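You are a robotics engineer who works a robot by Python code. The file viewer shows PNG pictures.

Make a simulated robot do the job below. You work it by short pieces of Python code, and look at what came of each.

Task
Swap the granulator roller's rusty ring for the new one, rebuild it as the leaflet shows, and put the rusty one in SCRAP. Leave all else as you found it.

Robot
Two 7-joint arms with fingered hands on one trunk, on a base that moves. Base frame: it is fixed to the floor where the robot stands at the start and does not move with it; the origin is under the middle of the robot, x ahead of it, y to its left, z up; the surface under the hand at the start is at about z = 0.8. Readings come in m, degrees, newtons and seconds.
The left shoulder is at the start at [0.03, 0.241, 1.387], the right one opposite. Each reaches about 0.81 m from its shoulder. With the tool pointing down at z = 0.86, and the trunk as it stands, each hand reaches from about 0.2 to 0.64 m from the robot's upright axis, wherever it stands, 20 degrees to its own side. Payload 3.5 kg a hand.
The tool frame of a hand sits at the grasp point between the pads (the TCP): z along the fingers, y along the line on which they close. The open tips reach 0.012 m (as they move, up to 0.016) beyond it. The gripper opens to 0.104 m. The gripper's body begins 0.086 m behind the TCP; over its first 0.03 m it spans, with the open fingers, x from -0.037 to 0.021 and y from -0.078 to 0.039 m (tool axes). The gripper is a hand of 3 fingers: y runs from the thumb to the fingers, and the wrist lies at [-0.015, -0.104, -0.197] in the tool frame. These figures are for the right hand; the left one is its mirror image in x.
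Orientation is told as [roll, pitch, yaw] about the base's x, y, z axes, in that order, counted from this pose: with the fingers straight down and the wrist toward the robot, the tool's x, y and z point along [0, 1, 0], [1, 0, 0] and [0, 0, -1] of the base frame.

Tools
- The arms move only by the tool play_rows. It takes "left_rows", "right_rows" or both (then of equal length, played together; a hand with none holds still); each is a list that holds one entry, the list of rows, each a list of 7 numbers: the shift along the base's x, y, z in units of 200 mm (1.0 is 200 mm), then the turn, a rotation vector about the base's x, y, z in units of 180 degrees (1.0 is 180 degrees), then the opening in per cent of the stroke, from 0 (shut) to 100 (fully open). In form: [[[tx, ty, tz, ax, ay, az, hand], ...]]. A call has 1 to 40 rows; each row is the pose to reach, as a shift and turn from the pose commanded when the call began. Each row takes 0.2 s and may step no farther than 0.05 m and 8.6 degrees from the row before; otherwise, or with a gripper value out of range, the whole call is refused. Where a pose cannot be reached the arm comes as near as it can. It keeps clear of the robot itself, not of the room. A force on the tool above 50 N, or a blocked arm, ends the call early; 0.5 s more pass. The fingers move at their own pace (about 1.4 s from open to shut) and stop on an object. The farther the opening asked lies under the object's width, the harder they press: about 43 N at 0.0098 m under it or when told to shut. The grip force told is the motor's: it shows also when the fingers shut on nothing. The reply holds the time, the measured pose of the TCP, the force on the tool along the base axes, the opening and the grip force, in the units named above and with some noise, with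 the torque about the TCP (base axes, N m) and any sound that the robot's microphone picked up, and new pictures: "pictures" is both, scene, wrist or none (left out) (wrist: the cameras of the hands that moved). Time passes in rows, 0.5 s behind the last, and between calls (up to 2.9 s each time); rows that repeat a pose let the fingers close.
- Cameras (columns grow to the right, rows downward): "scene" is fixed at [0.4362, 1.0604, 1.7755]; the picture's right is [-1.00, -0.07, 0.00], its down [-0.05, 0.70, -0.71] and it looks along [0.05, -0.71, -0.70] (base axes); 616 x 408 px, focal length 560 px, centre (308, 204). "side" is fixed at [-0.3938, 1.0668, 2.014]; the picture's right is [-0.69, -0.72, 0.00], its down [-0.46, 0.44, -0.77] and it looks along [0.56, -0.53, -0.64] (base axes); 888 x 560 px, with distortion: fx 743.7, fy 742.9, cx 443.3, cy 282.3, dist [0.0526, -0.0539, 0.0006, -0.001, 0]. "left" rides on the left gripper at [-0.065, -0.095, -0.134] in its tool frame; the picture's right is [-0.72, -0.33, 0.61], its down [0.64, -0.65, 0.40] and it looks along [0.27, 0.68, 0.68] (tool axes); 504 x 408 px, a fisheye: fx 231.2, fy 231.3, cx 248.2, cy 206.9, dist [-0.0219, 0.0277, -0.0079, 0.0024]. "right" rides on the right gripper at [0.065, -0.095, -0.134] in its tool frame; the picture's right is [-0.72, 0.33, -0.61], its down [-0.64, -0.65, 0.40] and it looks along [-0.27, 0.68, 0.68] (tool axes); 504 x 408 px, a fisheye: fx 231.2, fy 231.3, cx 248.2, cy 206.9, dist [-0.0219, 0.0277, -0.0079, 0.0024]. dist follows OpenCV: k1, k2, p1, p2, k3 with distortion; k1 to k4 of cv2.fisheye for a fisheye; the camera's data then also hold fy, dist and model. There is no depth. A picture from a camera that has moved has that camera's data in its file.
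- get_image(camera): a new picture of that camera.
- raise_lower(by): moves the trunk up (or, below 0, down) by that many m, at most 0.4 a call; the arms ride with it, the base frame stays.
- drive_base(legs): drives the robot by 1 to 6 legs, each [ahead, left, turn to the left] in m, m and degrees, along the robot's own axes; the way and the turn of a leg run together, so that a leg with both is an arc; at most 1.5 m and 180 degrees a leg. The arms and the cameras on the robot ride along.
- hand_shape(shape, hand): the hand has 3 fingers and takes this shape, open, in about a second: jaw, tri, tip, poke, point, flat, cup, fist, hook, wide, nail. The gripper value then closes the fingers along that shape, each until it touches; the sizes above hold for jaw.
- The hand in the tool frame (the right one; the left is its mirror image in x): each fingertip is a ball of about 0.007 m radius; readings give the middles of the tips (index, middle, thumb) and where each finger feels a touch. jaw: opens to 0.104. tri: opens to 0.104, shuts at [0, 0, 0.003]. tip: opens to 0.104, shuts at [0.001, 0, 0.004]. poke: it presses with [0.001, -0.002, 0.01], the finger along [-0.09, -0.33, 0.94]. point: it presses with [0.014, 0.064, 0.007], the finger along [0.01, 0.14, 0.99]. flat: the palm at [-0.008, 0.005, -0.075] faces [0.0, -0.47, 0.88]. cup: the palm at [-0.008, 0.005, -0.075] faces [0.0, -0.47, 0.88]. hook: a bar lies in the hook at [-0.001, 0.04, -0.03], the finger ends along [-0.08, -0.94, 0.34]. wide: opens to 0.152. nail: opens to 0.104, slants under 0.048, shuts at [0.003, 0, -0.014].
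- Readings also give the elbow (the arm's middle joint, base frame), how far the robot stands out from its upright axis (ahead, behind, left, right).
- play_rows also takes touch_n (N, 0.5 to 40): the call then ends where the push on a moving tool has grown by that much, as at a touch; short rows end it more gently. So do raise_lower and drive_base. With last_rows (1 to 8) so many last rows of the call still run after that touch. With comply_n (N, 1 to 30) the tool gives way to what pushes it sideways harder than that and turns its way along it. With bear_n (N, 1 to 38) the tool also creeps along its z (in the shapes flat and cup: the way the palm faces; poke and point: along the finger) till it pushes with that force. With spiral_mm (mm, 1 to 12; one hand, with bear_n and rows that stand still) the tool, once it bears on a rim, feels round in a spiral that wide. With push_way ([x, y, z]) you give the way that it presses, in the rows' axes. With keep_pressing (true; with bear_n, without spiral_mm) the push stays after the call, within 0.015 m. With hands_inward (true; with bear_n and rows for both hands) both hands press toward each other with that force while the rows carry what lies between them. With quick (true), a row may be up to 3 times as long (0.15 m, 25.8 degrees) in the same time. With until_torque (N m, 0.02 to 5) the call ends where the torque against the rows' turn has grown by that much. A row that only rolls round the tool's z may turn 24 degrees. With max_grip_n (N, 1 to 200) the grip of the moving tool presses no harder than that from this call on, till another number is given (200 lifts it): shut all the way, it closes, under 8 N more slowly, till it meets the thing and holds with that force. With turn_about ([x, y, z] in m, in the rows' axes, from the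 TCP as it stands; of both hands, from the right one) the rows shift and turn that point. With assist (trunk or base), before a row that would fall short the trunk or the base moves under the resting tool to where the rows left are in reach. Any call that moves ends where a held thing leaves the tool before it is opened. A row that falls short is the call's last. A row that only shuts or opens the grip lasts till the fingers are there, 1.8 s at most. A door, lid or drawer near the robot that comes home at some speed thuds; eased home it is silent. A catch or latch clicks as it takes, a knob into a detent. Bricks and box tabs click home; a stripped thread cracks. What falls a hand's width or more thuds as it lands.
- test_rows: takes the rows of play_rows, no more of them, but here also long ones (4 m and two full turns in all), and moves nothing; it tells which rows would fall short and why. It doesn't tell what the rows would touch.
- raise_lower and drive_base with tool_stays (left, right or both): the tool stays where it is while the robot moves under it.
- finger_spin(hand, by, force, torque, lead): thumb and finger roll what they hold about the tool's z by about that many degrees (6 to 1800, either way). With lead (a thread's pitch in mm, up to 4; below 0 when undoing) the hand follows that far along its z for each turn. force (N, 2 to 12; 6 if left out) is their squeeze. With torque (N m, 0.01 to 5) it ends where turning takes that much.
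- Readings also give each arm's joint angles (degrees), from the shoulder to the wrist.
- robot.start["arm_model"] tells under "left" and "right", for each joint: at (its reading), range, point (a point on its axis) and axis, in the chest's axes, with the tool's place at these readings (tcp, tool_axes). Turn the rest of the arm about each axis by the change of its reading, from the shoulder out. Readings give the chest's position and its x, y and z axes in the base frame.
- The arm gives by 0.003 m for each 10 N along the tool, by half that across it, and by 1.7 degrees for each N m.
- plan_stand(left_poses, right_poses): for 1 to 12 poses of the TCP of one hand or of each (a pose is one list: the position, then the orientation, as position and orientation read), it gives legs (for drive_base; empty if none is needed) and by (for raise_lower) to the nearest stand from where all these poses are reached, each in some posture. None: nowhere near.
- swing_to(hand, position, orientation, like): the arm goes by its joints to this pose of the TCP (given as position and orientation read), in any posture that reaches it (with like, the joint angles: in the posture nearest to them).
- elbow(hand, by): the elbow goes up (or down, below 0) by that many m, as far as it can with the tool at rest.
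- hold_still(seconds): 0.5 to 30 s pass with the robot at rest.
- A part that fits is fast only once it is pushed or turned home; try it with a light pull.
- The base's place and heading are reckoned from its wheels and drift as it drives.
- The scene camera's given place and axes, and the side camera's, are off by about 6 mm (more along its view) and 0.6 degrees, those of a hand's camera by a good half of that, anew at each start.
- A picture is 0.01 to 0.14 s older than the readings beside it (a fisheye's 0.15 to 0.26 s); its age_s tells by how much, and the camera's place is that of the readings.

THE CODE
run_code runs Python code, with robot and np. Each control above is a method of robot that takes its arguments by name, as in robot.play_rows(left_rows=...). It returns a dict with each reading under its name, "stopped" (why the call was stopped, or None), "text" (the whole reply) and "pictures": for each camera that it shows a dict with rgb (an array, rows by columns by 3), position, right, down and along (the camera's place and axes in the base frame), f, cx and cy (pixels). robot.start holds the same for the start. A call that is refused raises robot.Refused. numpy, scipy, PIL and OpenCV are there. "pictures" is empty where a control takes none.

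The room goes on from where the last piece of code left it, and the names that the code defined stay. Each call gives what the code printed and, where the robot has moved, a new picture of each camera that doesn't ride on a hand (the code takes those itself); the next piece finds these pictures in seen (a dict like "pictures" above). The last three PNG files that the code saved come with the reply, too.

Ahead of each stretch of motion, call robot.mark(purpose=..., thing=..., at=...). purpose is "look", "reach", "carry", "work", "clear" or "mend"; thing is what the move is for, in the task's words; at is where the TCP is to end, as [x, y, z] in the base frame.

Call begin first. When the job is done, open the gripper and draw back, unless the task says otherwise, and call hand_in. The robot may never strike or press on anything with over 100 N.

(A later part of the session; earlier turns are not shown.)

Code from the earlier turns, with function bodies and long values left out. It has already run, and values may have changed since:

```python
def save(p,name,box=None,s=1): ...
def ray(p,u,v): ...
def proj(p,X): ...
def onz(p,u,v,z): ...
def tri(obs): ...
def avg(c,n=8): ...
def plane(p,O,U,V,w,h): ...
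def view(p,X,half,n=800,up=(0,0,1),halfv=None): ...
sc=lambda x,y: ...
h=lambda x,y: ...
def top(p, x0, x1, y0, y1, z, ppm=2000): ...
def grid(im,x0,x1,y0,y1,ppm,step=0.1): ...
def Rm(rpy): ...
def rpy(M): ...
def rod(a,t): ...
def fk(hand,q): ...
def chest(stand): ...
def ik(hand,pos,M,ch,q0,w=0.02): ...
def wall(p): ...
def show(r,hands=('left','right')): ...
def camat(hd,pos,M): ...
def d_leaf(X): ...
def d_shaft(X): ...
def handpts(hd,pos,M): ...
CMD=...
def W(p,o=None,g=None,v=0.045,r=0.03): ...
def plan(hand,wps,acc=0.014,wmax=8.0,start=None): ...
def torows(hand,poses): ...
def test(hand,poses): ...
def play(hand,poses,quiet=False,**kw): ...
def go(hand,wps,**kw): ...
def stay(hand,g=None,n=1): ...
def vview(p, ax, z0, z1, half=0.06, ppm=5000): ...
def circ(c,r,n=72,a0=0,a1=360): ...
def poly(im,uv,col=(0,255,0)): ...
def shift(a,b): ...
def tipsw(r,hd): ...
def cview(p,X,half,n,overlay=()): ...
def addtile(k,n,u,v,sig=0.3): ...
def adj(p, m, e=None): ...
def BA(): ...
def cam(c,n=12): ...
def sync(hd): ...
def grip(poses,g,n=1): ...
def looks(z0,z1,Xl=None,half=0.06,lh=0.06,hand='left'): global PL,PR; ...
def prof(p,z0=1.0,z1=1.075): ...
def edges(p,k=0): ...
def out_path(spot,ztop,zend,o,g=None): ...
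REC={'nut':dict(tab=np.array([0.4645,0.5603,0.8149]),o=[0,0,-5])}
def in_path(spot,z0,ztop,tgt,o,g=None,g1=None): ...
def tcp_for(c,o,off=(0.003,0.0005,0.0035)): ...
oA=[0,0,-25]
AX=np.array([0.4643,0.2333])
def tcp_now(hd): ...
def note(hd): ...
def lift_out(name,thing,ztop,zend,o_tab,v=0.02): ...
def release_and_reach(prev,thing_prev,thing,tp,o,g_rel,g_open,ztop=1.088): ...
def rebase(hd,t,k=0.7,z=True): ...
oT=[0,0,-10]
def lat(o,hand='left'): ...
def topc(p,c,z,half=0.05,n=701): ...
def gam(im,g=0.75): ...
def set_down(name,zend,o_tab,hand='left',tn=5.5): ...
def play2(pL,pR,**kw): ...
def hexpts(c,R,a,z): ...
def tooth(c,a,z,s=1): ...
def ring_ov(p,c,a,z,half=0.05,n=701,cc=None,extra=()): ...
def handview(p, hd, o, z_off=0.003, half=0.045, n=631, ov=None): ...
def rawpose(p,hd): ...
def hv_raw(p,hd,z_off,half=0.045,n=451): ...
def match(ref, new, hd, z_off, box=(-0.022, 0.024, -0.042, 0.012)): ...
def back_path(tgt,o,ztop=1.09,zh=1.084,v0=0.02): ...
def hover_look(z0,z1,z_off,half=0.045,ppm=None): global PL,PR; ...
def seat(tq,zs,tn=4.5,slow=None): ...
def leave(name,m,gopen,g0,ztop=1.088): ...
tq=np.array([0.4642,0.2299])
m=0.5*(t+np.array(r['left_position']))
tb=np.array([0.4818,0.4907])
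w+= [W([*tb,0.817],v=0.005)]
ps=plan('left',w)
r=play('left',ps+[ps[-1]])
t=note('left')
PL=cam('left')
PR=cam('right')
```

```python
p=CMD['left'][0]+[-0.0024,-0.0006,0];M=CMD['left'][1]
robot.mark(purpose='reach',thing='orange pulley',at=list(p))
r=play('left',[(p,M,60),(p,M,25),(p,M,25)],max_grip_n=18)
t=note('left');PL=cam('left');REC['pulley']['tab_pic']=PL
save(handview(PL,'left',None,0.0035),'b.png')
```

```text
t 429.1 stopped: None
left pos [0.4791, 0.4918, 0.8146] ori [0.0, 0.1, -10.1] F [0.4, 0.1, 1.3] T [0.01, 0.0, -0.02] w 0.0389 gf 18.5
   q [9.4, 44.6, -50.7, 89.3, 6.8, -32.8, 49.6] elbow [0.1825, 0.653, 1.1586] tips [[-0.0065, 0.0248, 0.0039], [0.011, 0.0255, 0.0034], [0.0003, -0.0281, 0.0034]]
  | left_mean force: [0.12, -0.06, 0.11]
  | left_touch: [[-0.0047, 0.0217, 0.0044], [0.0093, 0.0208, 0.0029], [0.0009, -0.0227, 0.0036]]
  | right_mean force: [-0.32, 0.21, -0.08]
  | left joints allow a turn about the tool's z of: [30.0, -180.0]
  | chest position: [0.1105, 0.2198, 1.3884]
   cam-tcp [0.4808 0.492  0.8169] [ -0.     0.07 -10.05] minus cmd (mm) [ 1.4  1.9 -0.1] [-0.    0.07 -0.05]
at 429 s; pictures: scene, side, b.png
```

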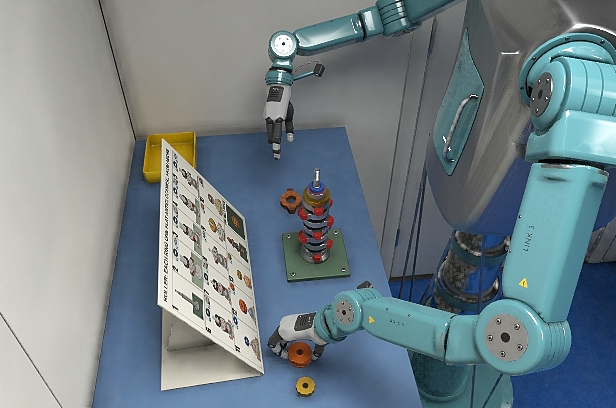

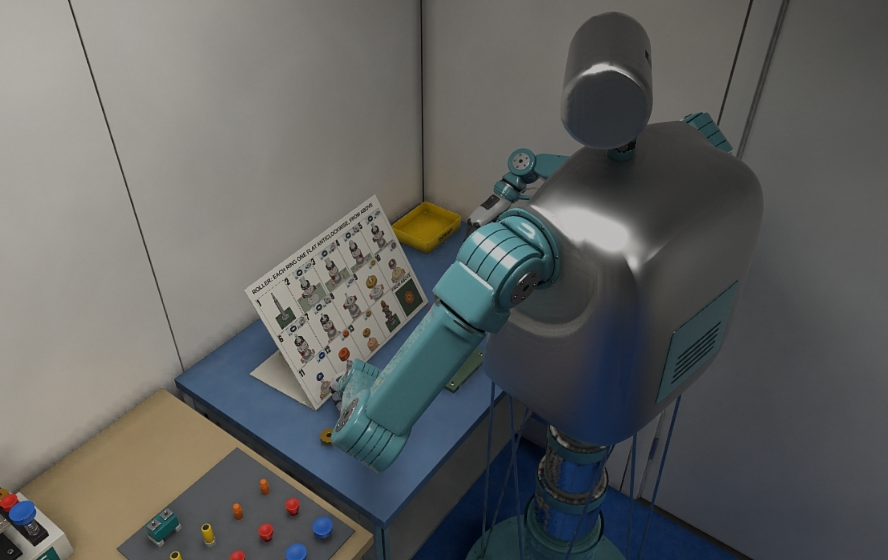

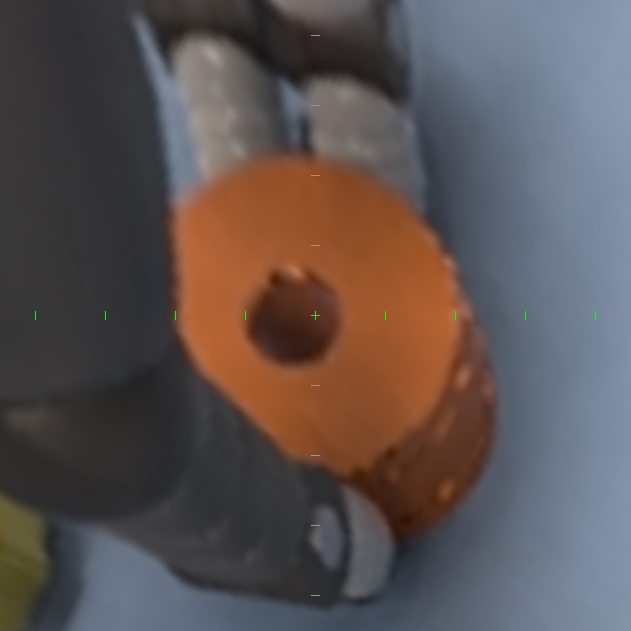

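```python
tq=np.array([0.4638,0.2298])
robot.mark(purpose='carry',thing='orange pulley',at=[*tq,1.036])
ps=plan('left',back_path(tq,oA,ztop=1.094,zh=1.0845));r=play('left',ps+[ps[-1]]);t=note('left')
hover_look(1.03,1.10,0.0035)
```

```text
t 433.0 stopped: None
left pos [0.4621, 0.2297, 1.0838] ori [-0.1, -0.3, -25.3] F [0.7, 1.3, -0.5] T [0.0, -0.01, 0.03] w 0.0361 gf 17.7
   q [38.2, 19.8, -61.5, 126.1, 17.8, -95.3, 47.4] elbow [0.3181, 0.5354, 1.1645] tips [[-0.007, 0.0238, 0.0043], [0.0108, 0.0251, 0.004], [0.0007, -0.0282, 0.0023]]
  | left_touch: [[-0.0054, 0.0197, 0.004], [0.0093, 0.0215, 0.0036], [0.0012, -0.0227, 0.0029]]
  | left joints allow a turn about the tool's z of: [230.0, -30.0]
  | chest position: [0.1131, 0.2183, 1.3909]
   cam-tcp [0.4636 0.23   1.0841] [ -0.18  -0.31 -25.37] minus cmd (mm) [-0.2  0.2 -0.4] [-0.18 -0.31 -0.37]
ppm 9999 width 900
at 433 s; pictures: scene, side, a.png
```

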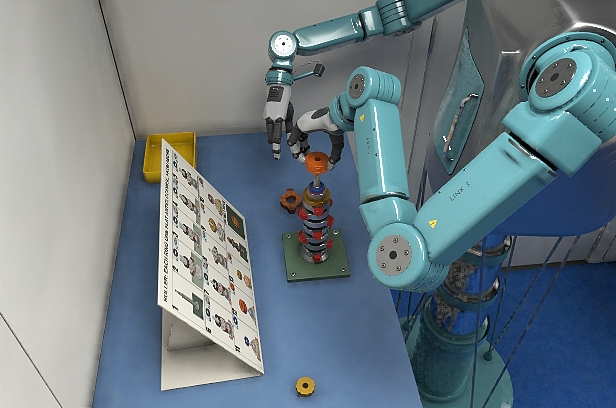

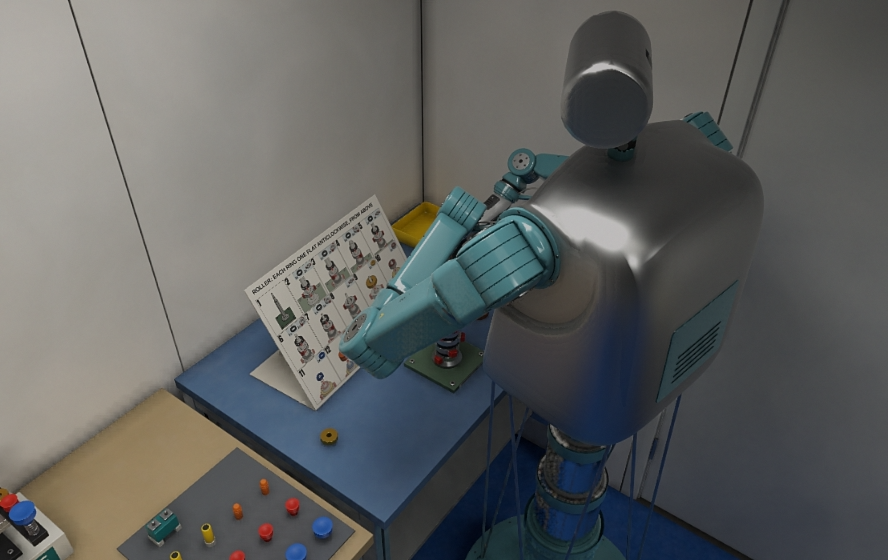

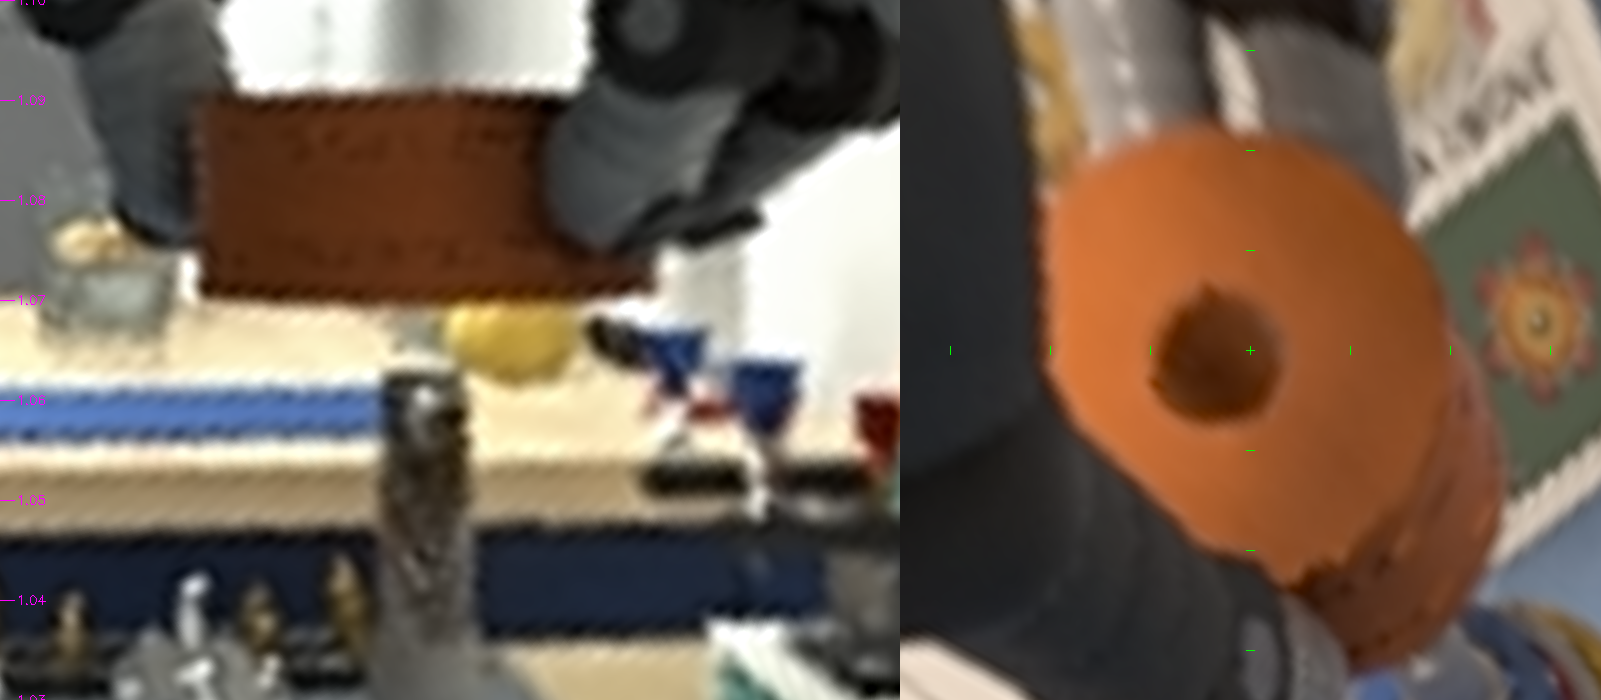

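```python
ps=plan('left',[W([*tq,1.074],v=0.003,r=0),W([*tq,1.0545],v=0.004)])
r=play('left',ps+[ps[-1]],touch_n=3.5);t=note('left')
hover_look(1.00,1.07,0.0045)
```

```text
t 435.2 stopped: None
left pos [0.4639, 0.2299, 1.0531] ori [0.0, -0.3, -25.3] F [0.3, 0.7, -0.9] T [0.05, 0.01, -0.01] w 0.0358 gf 17.8
   q [35.4, 20.9, -63.3, 123.2, 14.6, -90.0, 47.2] elbow [0.3053, 0.5426, 1.155] tips [[-0.0063, 0.0234, 0.0039], [0.0115, 0.0248, 0.0042], [-0.0005, -0.0281, 0.004]]
  | left_touch: [[-0.0034, 0.0208, 0.0044], [0.0099, 0.0193, 0.0037], [-0.0012, -0.0233, 0.0035]]
  | left joints allow a turn about the tool's z of: [230.0, -40.0]
  | chest position: [0.1131, 0.2183, 1.3909]
   cam-tcp [0.4644 0.2294 1.0554] [ -0.19  -0.26 -25.29] minus cmd (mm) [ 0.6 -0.4  0.9] [-0.19 -0.26 -0.29]
ppm 9999 width 900
at 435 s; pictures: scene, side, a.png
```

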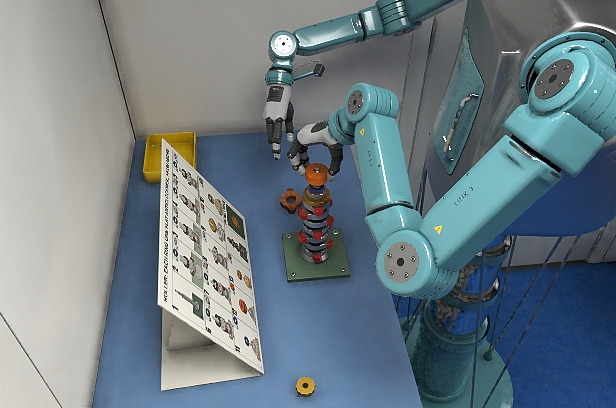

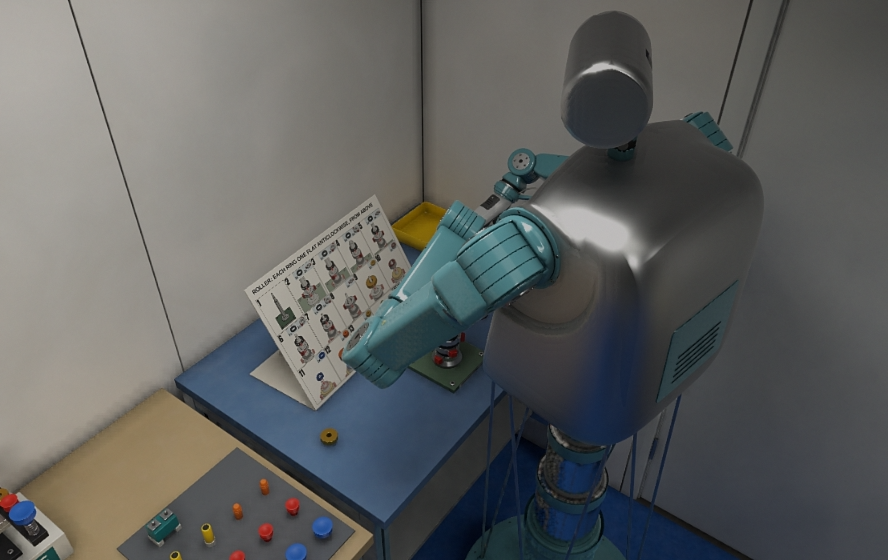

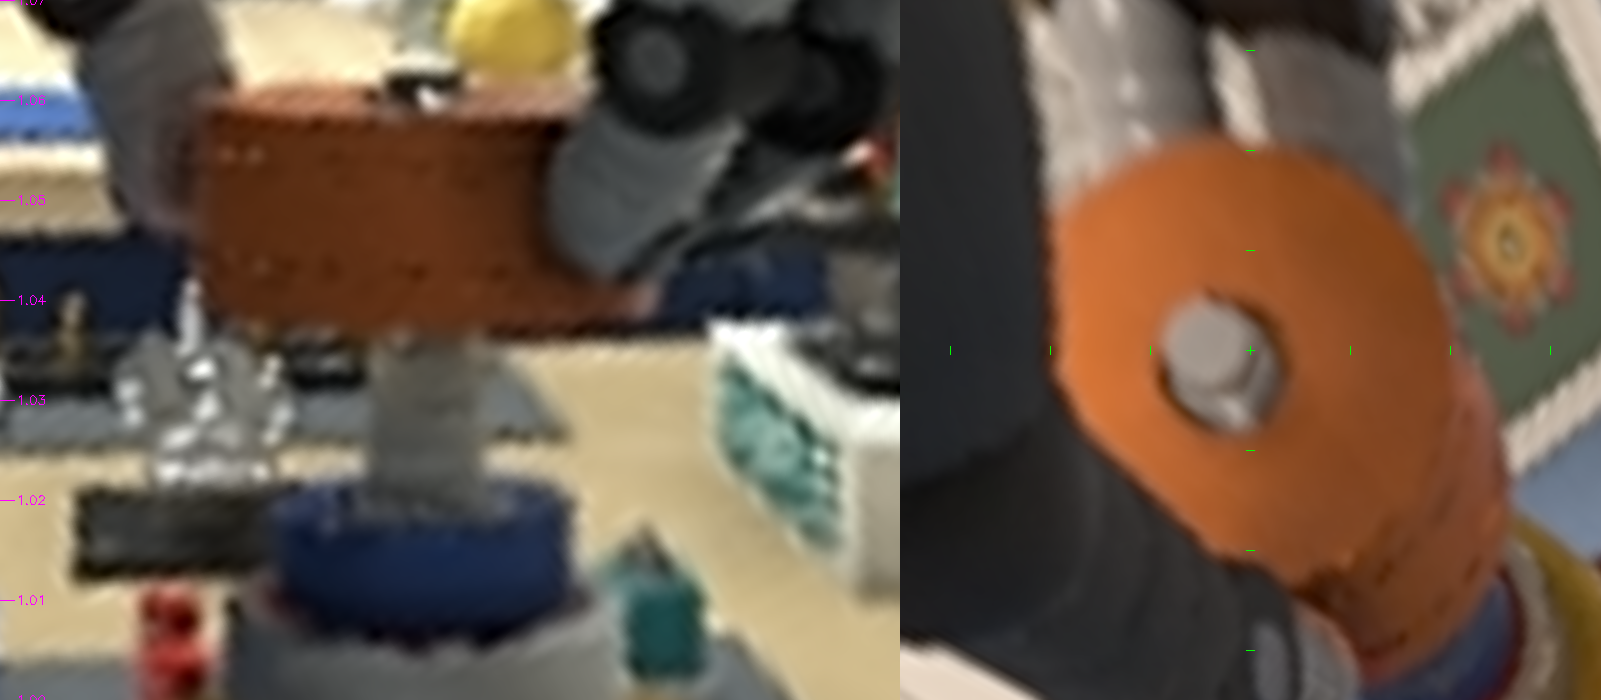

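```python
ps=plan('left',[W([*tq,1.047],v=0.002,r=0),W([*tq,1.030],v=0.003)])
r=play('left',ps,touch_n=4.5);t=note('left');m=0.5*(t+np.array(r['left_position']));print(m)
hover_look(1.00,1.07,0.0045)
```

```text
t 437.8 stopped: stopped in row 10 (left hand): the force on the tool changed by as much as was asked; the commanded pose now lies on the row's line, as far along as the tool got
left pos [0.4641, 0.231, 1.0365] ori [0.0, -0.3, -25.2] F [0.3, -0.7, 0.3] T [-0.03, -0.02, -0.02] w 0.0365 gf 17.4
   q [33.7, 21.5, -64.2, 121.2, 12.8, -86.7, 47.1] elbow [0.2934, 0.5457, 1.151] tips [[-0.0063, 0.0234, 0.0039], [0.0114, 0.0248, 0.0031], [0.0008, -0.0284, 0.003]]
  | left_touch: [[-0.0043, 0.02, 0.004], [0.0092, 0.0202, 0.0029], [0.0006, -0.023, 0.0035]]
  | left joints allow a turn about the tool's z of: [230.0, -50.0]
  | chest position: [0.113, 0.2183, 1.3908]
  | stopped in row 10 (left hand): the force on the tool changed by as much as was asked; the commanded pose now lies on the row's line, as far along as the tool got
   cam-tcp [0.4647 0.2303 1.0368] [ -0.11  -0.36 -25.31] minus cmd (mm) [ 0.6 -0.7  0.3] [-0.11 -0.06 -0.11]
[0.4644 0.2306 1.0366]
ppm 9999 width 900
at 438 s; pictures: scene, side, a.png
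```

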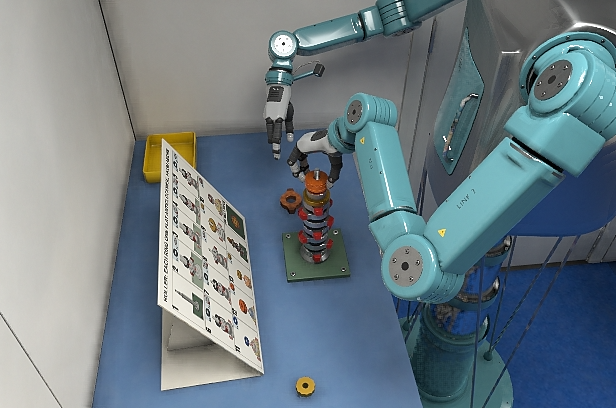

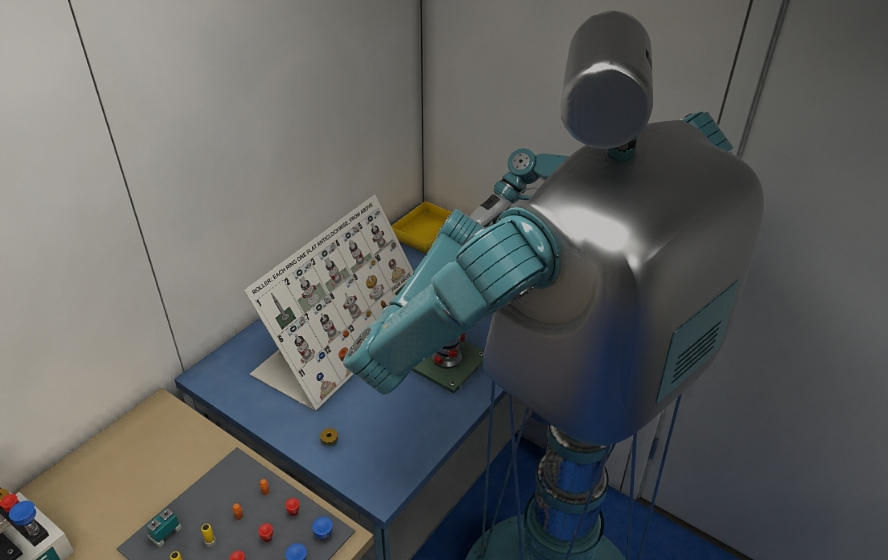

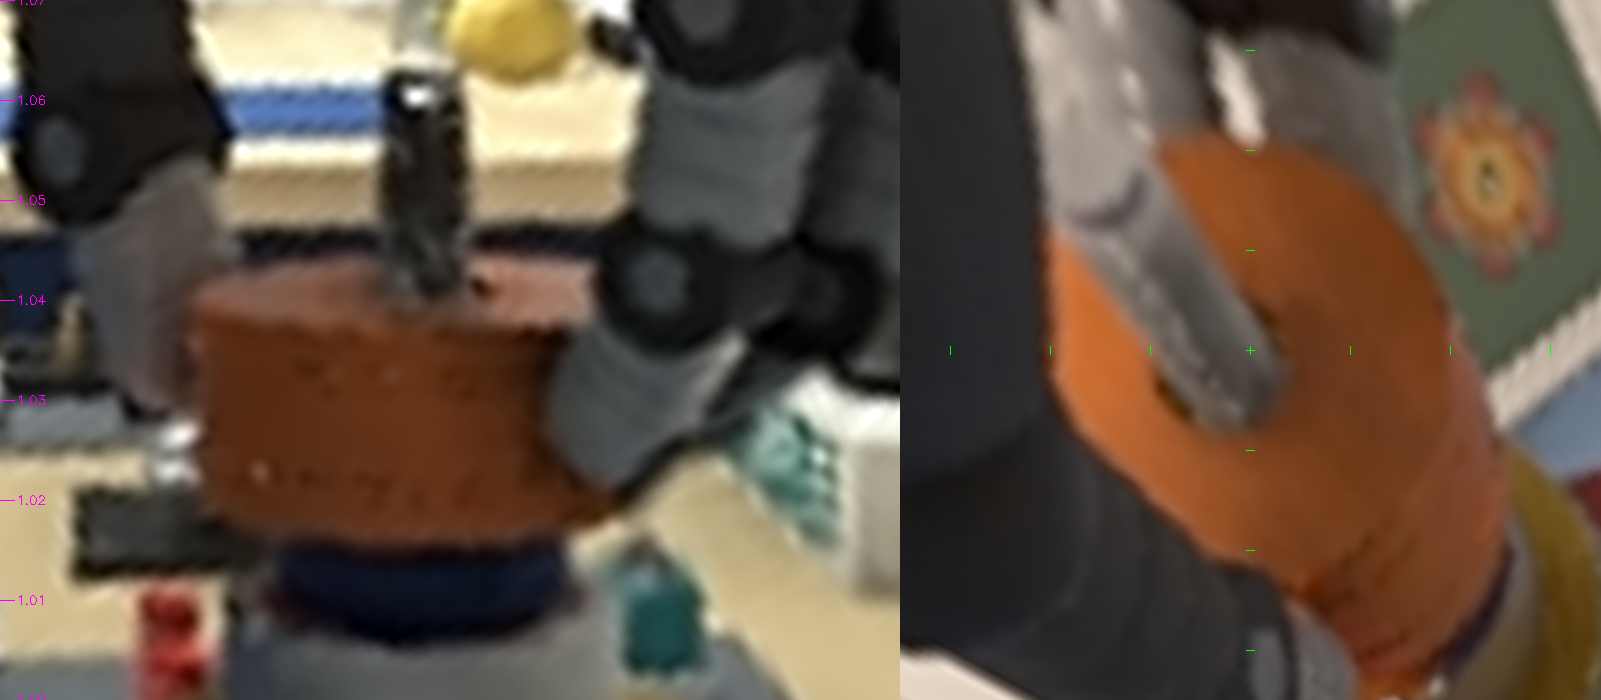

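```python
r=leave('orange pulley',[0.4640,0.2302,1.0366],62,25)
tb=np.array([0.4640,0.5605]);oN=[0,0,-5]
robot.mark(purpose='reach',thing='brass nut',at=[*tb,0.815])
r=robot.hand_shape(shape='tip',hand='left');CMD['left'][2]=100;print(r['left_position'],r['left_gripper_width'])
w=out_path(tb,1.088,0.83,oN);w[0]['g']=80;w[1]['g']=54
w+= [W([*tb,0.8165],v=0.006)]
ps=plan('left',w);print(len(ps))
r=play('left',ps+[ps[-1]])
t=note('left')
PL=cam('left');PR=cam('right')
save(handview(PL,'left',None,0.0015),'a.png')
save(vview(PR,AX,0.95,1.07,ppm=6000,half=0.05)[0],'b.png')
```

```text
None [0.4639, 0.2296, 1.0878] [1.0, 0.0, 0.0]
[0.4632, 0.2283, 1.0872] 0.0899
16
t 445.2 stopped: None
left pos [0.4634, 0.56, 0.8163] ori [0.0, -0.1, -5.0] F [0.0, -0.3, -0.1] T [-0.01, -0.03, -0.02] w 0.0567 gf 0.1
   q [4.0, 51.1, -46.3, 88.0, 6.8, -26.6, 54.3] elbow [0.1629, 0.6793, 1.1838] tips [[-0.0001, 0.0352, 0.0036], [0.0087, -0.004, -0.047], [-0.0006, -0.0361, 0.0029]]
  | left joints allow a turn about the tool's z of: [20.0, -190.0]
  | chest position: [0.1131, 0.2183, 1.3905]
   cam-tcp [0.4637 0.5602 0.8167] [-0.01 -0.24 -5.  ] minus cmd (mm) [-0.3 -0.3  0.2] [-0.01 -0.24 -0.  ]
at 445 s; pictures: scene, side, a.png, b.png
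```

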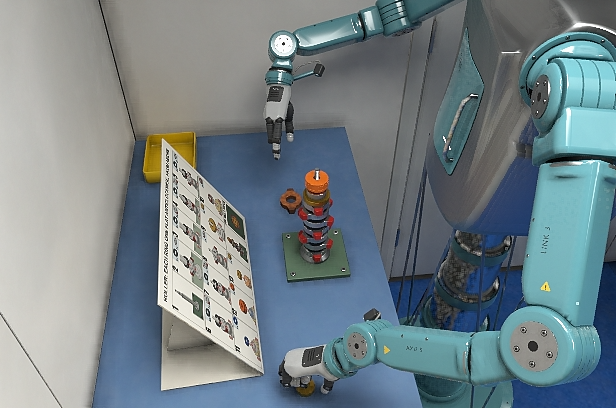

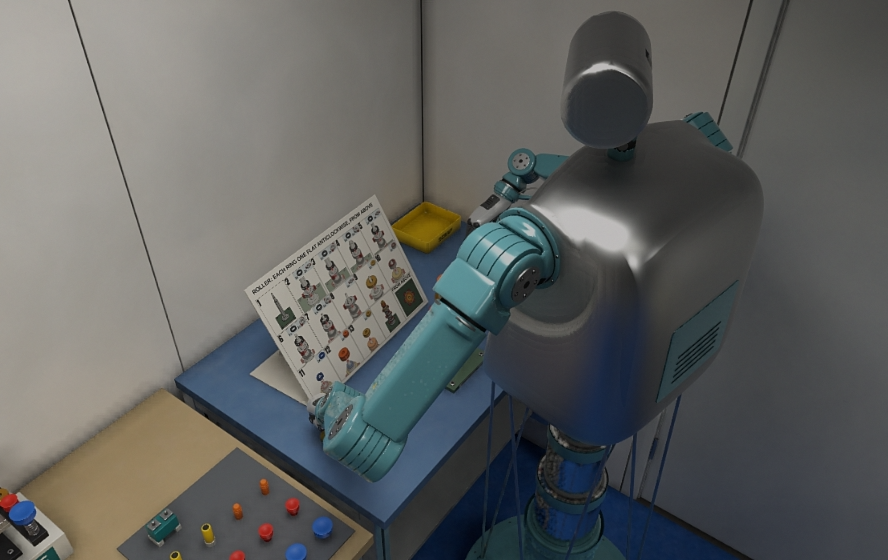

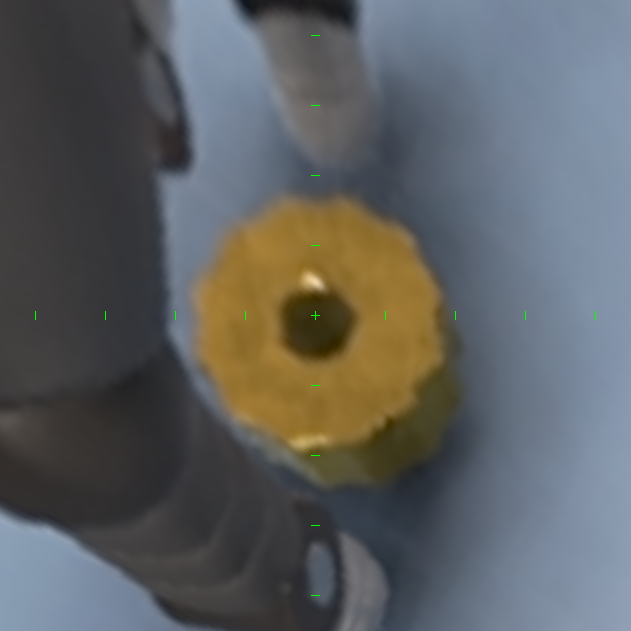

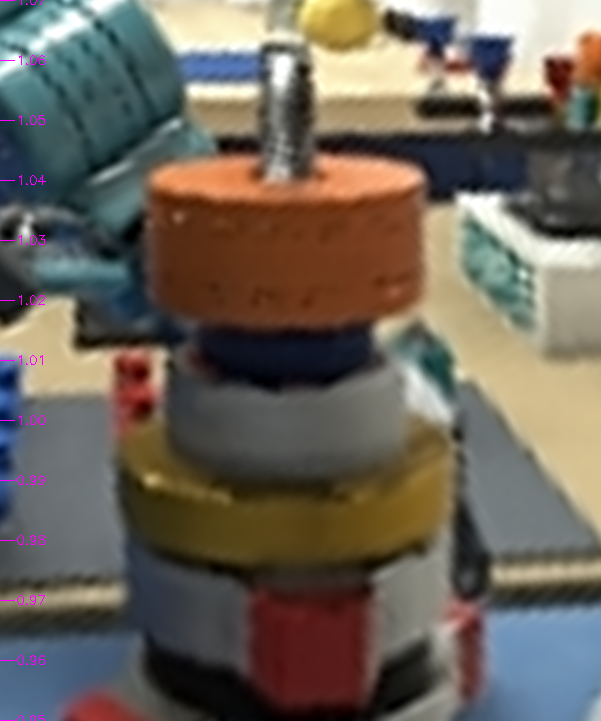

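```python
p=CMD['left'][0]+[-0.0005,-0.0006,-0.0005];M=CMD['left'][1]
robot.mark(purpose='reach',thing='brass nut',at=list(p))
r=play('left',[(p,M,50),(p,M,15),(p,M,15)],max_grip_n=14)
t=note('left');PL=cam('left');REC['nut']['tab_pic']=PL
save(handview(PL,'left',None,0.0018),'b.png')
```

```text
t 447.1 stopped: None
left pos [0.4633, 0.5601, 0.8158] ori [0.1, -0.2, -5.0] F [-0.7, -0.4, 0.4] T [0.0, 0.0, -0.02] w 0.0299 gf 14.1
   q [3.9, 51.0, -46.2, 87.9, 6.7, -26.6, 54.3] elbow [0.1629, 0.6793, 1.1838] tips [[-0.0004, 0.021, 0.0038], [0.0093, -0.004, -0.0549], [0.0003, -0.023, 0.0026]]
  | left_mean force: [-0.12, -0.08, 0.2]
  | left_touch: [[0.0001, 0.0174, 0.0035], -, [-0.0003, -0.0178, 0.0028]]
  | right_mean force: [-0.22, -0.29, -0.21]
  | left joints allow a turn about the tool's z of: [20.0, -190.0]
  | chest position: [0.1131, 0.2183, 1.3905]
   cam-tcp [0.4635 0.5602 0.8162] [ 0.02 -0.25 -4.96] minus cmd (mm) [-0.   0.3  0.2] [ 0.02 -0.25  0.04]
at 447 s; pictures: scene, side, b.png
```

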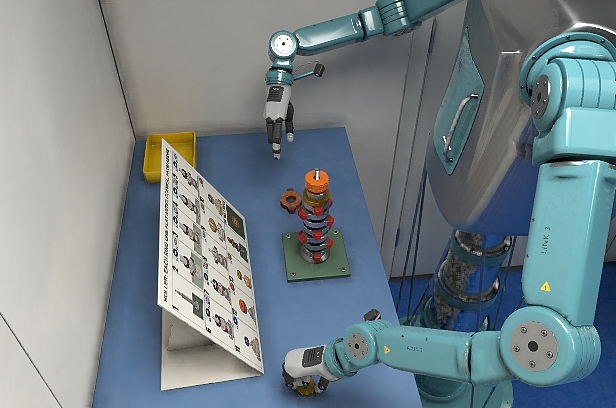

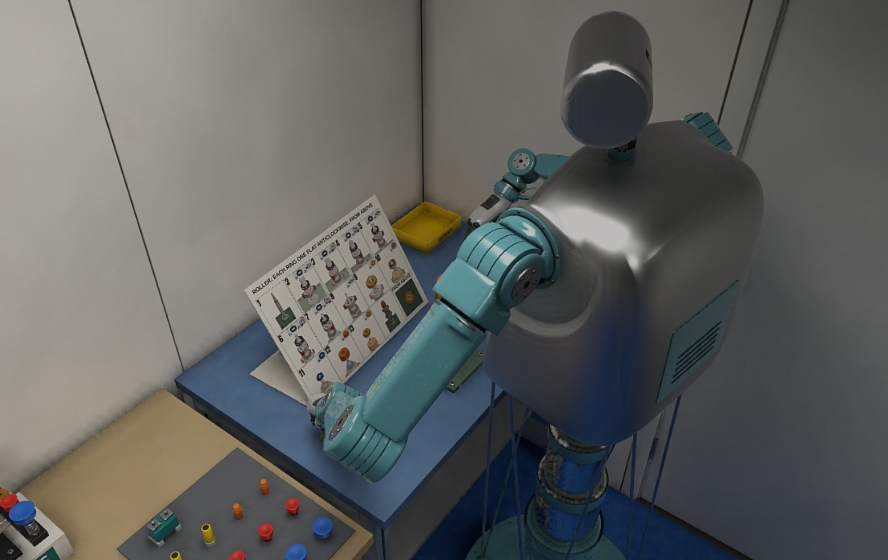

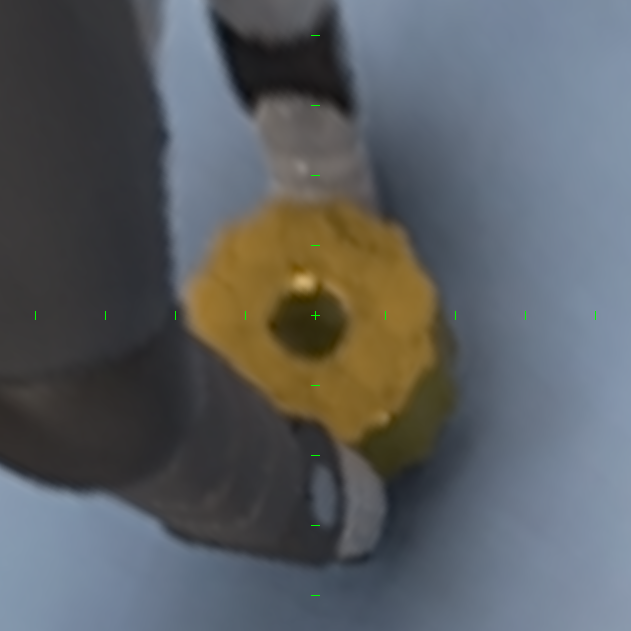

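```python
oS=[0,0,-15];tq=np.array([0.4647,0.2326])
robot.mark(purpose='carry',thing='brass nut',at=[*tq,1.063])
ps=plan('left',back_path(tq,oS,ztop=1.093,zh=1.084));r=play('left',ps+[ps[-1]]);t=note('left')
hover_look(1.03,1.10,0.0018)
```

```text
t 451.3 stopped: None
left pos [0.4646, 0.2333, 1.0823] ori [0.1, 0.0, -14.9] F [0.2, 0.2, -0.6] T [-0.03, -0.01, 0.03] w 0.0298 gf 14.3
   q [35.6, 15.8, -60.7, 125.2, 10.3, -102.3, 52.9] elbow [0.313, 0.5162, 1.1516] tips [[-0.0004, 0.021, 0.0038], [0.0091, -0.0023, -0.0592], [-0.0014, -0.0232, 0.004]]
  | left_touch: [[-0.0004, 0.0165, 0.0037], -, [-0.0003, -0.018, 0.0034]]
  | left joints allow a turn about the tool's z of: [240.0, -20.0]
  | chest position: [0.1131, 0.2183, 1.3914]
   cam-tcp [0.4652 0.2332 1.0831] [ -0.02  -0.04 -14.91] minus cmd (mm) [ 0.5  0.6 -0.9] [-0.02 -0.04  0.09]
ppm 9999 width 900
at 451 s; pictures: scene, side, a.png
```

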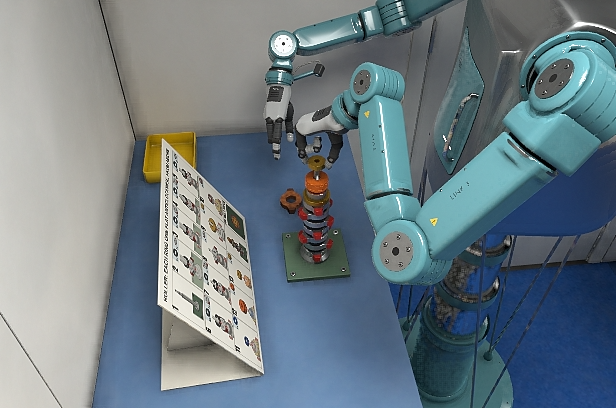

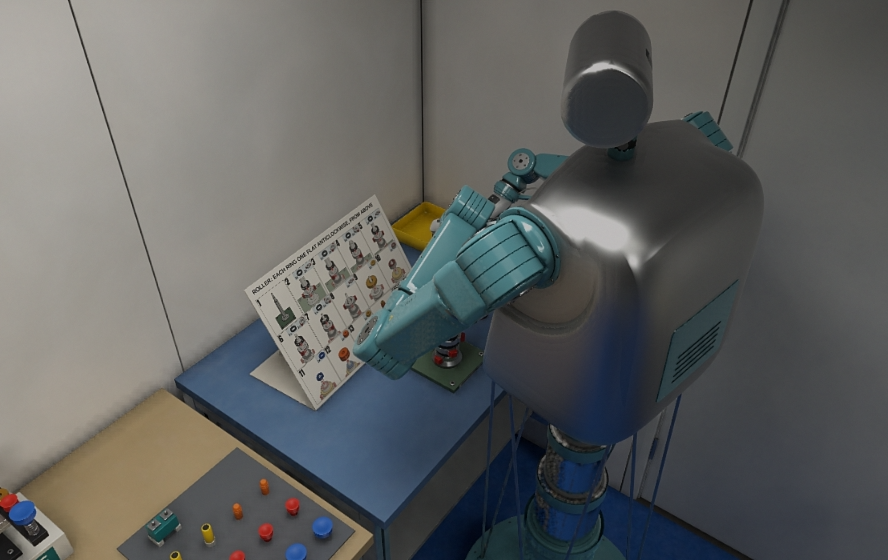

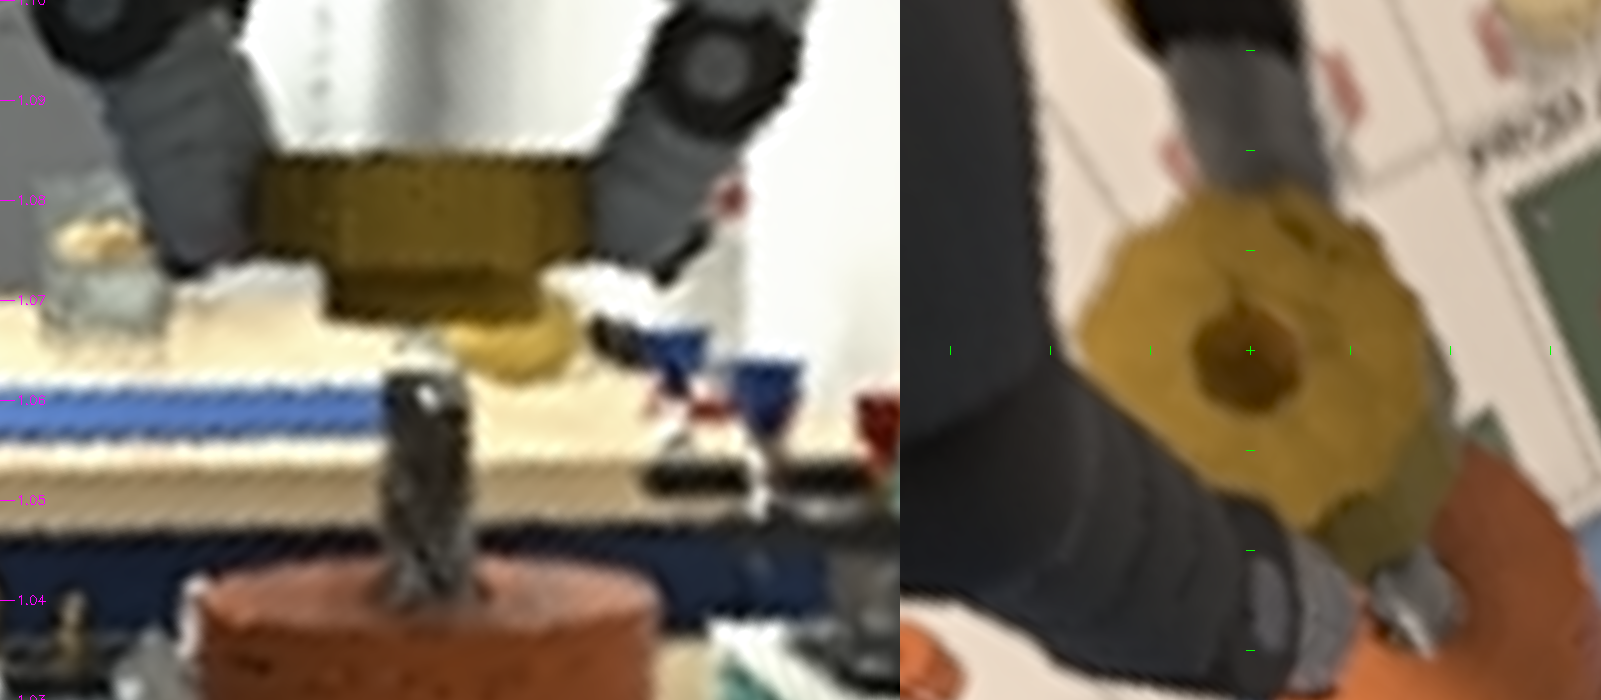

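```python
save(np.hstack([handview(PL,'left',None,0.0015,half=0.025,n=701),handview(PL,'left',None,-0.0195,half=0.025,n=701)]),'a.png')
```

```text
at 451 s; pictures: a.png
```

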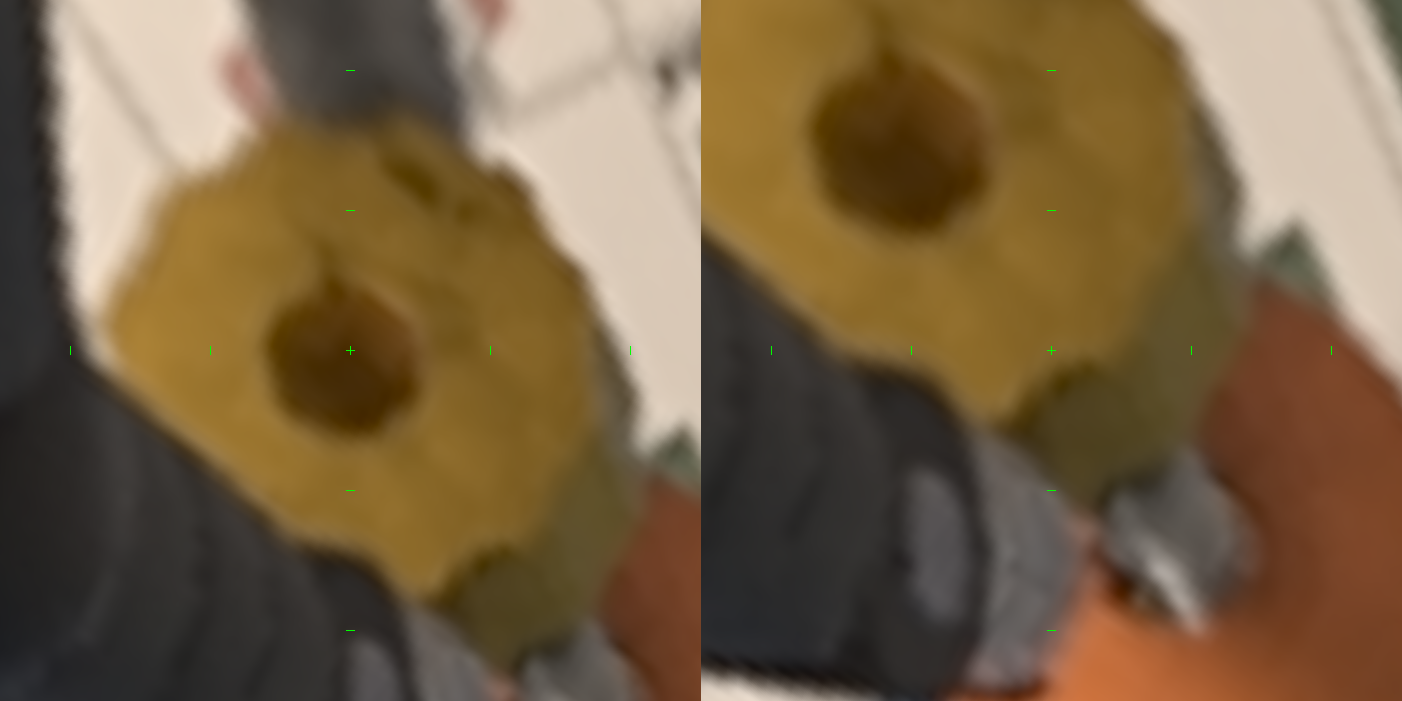

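```python
t_,M_=rawpose(PL,'left');print(t_)
save(np.hstack([handview(PL,'left',None,0.0015,half=0.03,n=721),handview(PL,'left',None,-0.0420,half=0.03,n=721)]),'a.png')
```

```text
[0.4652 0.2332 1.0831]
at 451 s; pictures: a.png
```

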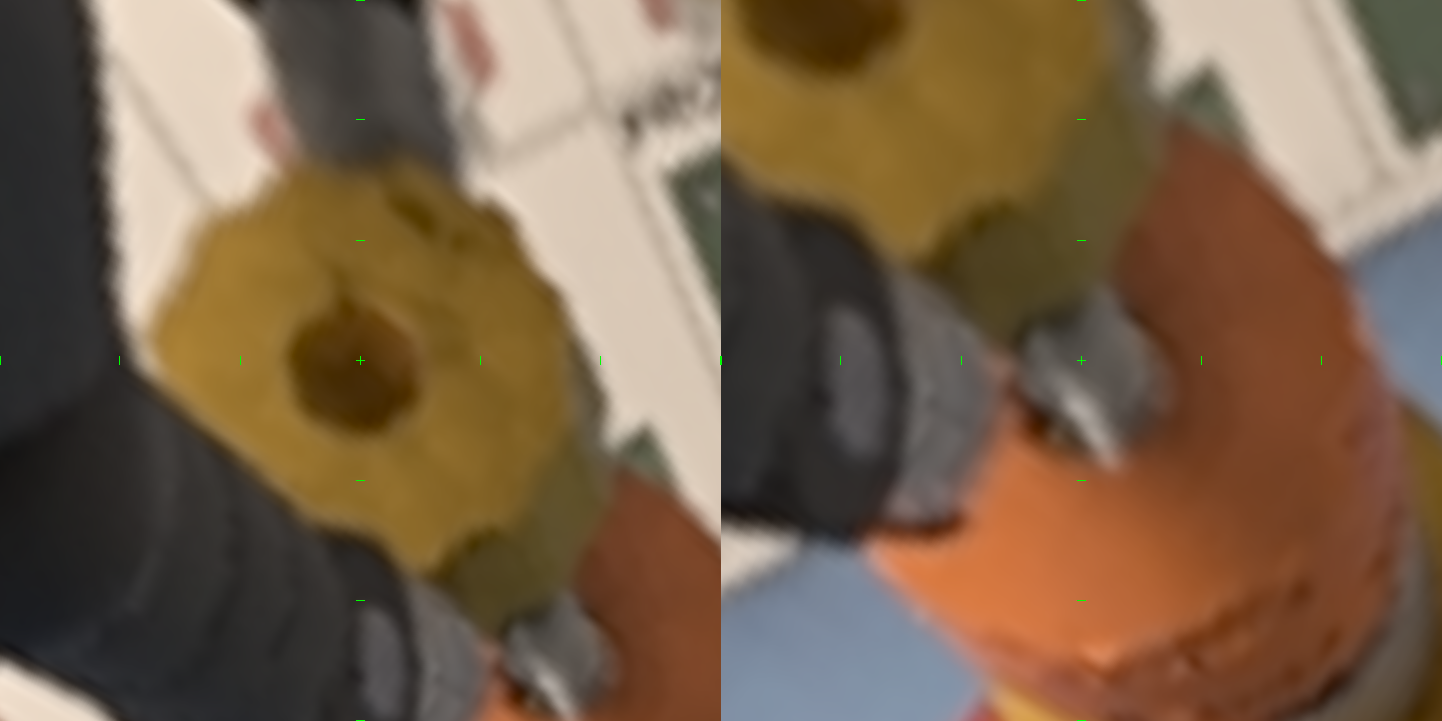

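```python
tq=np.array([0.4641,0.2319])
ps=plan('left',[W([*tq,1.082],v=0.001,r=0),W([*tq,1.076],v=0.002,r=0),W([*tq,1.067],v=0.003,r=0),W([*tq,1.058],v=0.002)])
r=play('left',ps,touch_n=3.0);t=note('left');m=0.5*(t+np.array(r['left_position']));print(m)
hover_look(1.02,1.09,0.0018)
```

```text
t 454.4 stopped: stopped in row 13 (left hand): the force on the tool changed by as much as was asked; the commanded pose now lies on the row's line, as far along as the tool got
left pos [0.4645, 0.2319, 1.0603] ori [0.1, 0.0, -14.9] F [-0.5, -0.2, 0.5] T [-0.02, 0.0, 0.04] w 0.0284 gf 13.5
   q [33.6, 16.7, -62.1, 123.3, 8.1, -98.6, 53.3] elbow [0.3032, 0.5194, 1.1479] tips [[-0.0004, 0.021, 0.0038], [0.0091, -0.0023, -0.0592], [0.0004, -0.0231, 0.0021]]
  | left_touch: [[0.0002, 0.0174, 0.0037], -, [-0.0003, -0.0178, 0.0028]]
  | left joints allow a turn about the tool's z of: [240.0, -30.0]
  | chest position: [0.1129, 0.2183, 1.3914]
  | stopped in row 13 (left hand): the force on the tool changed by as much as was asked; the commanded pose now lies on the row's line, as far along as the tool got
   cam-tcp [0.4653 0.2322 1.0628] [ -0.02  -0.03 -14.93] minus cmd (mm) [0.8 0.3 2.5] [-0.12 -0.03 -0.03]
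[0.4649 0.232  1.0616]
ppm 9999 width 900
at 454 s; pictures: scene, side, a.png
```

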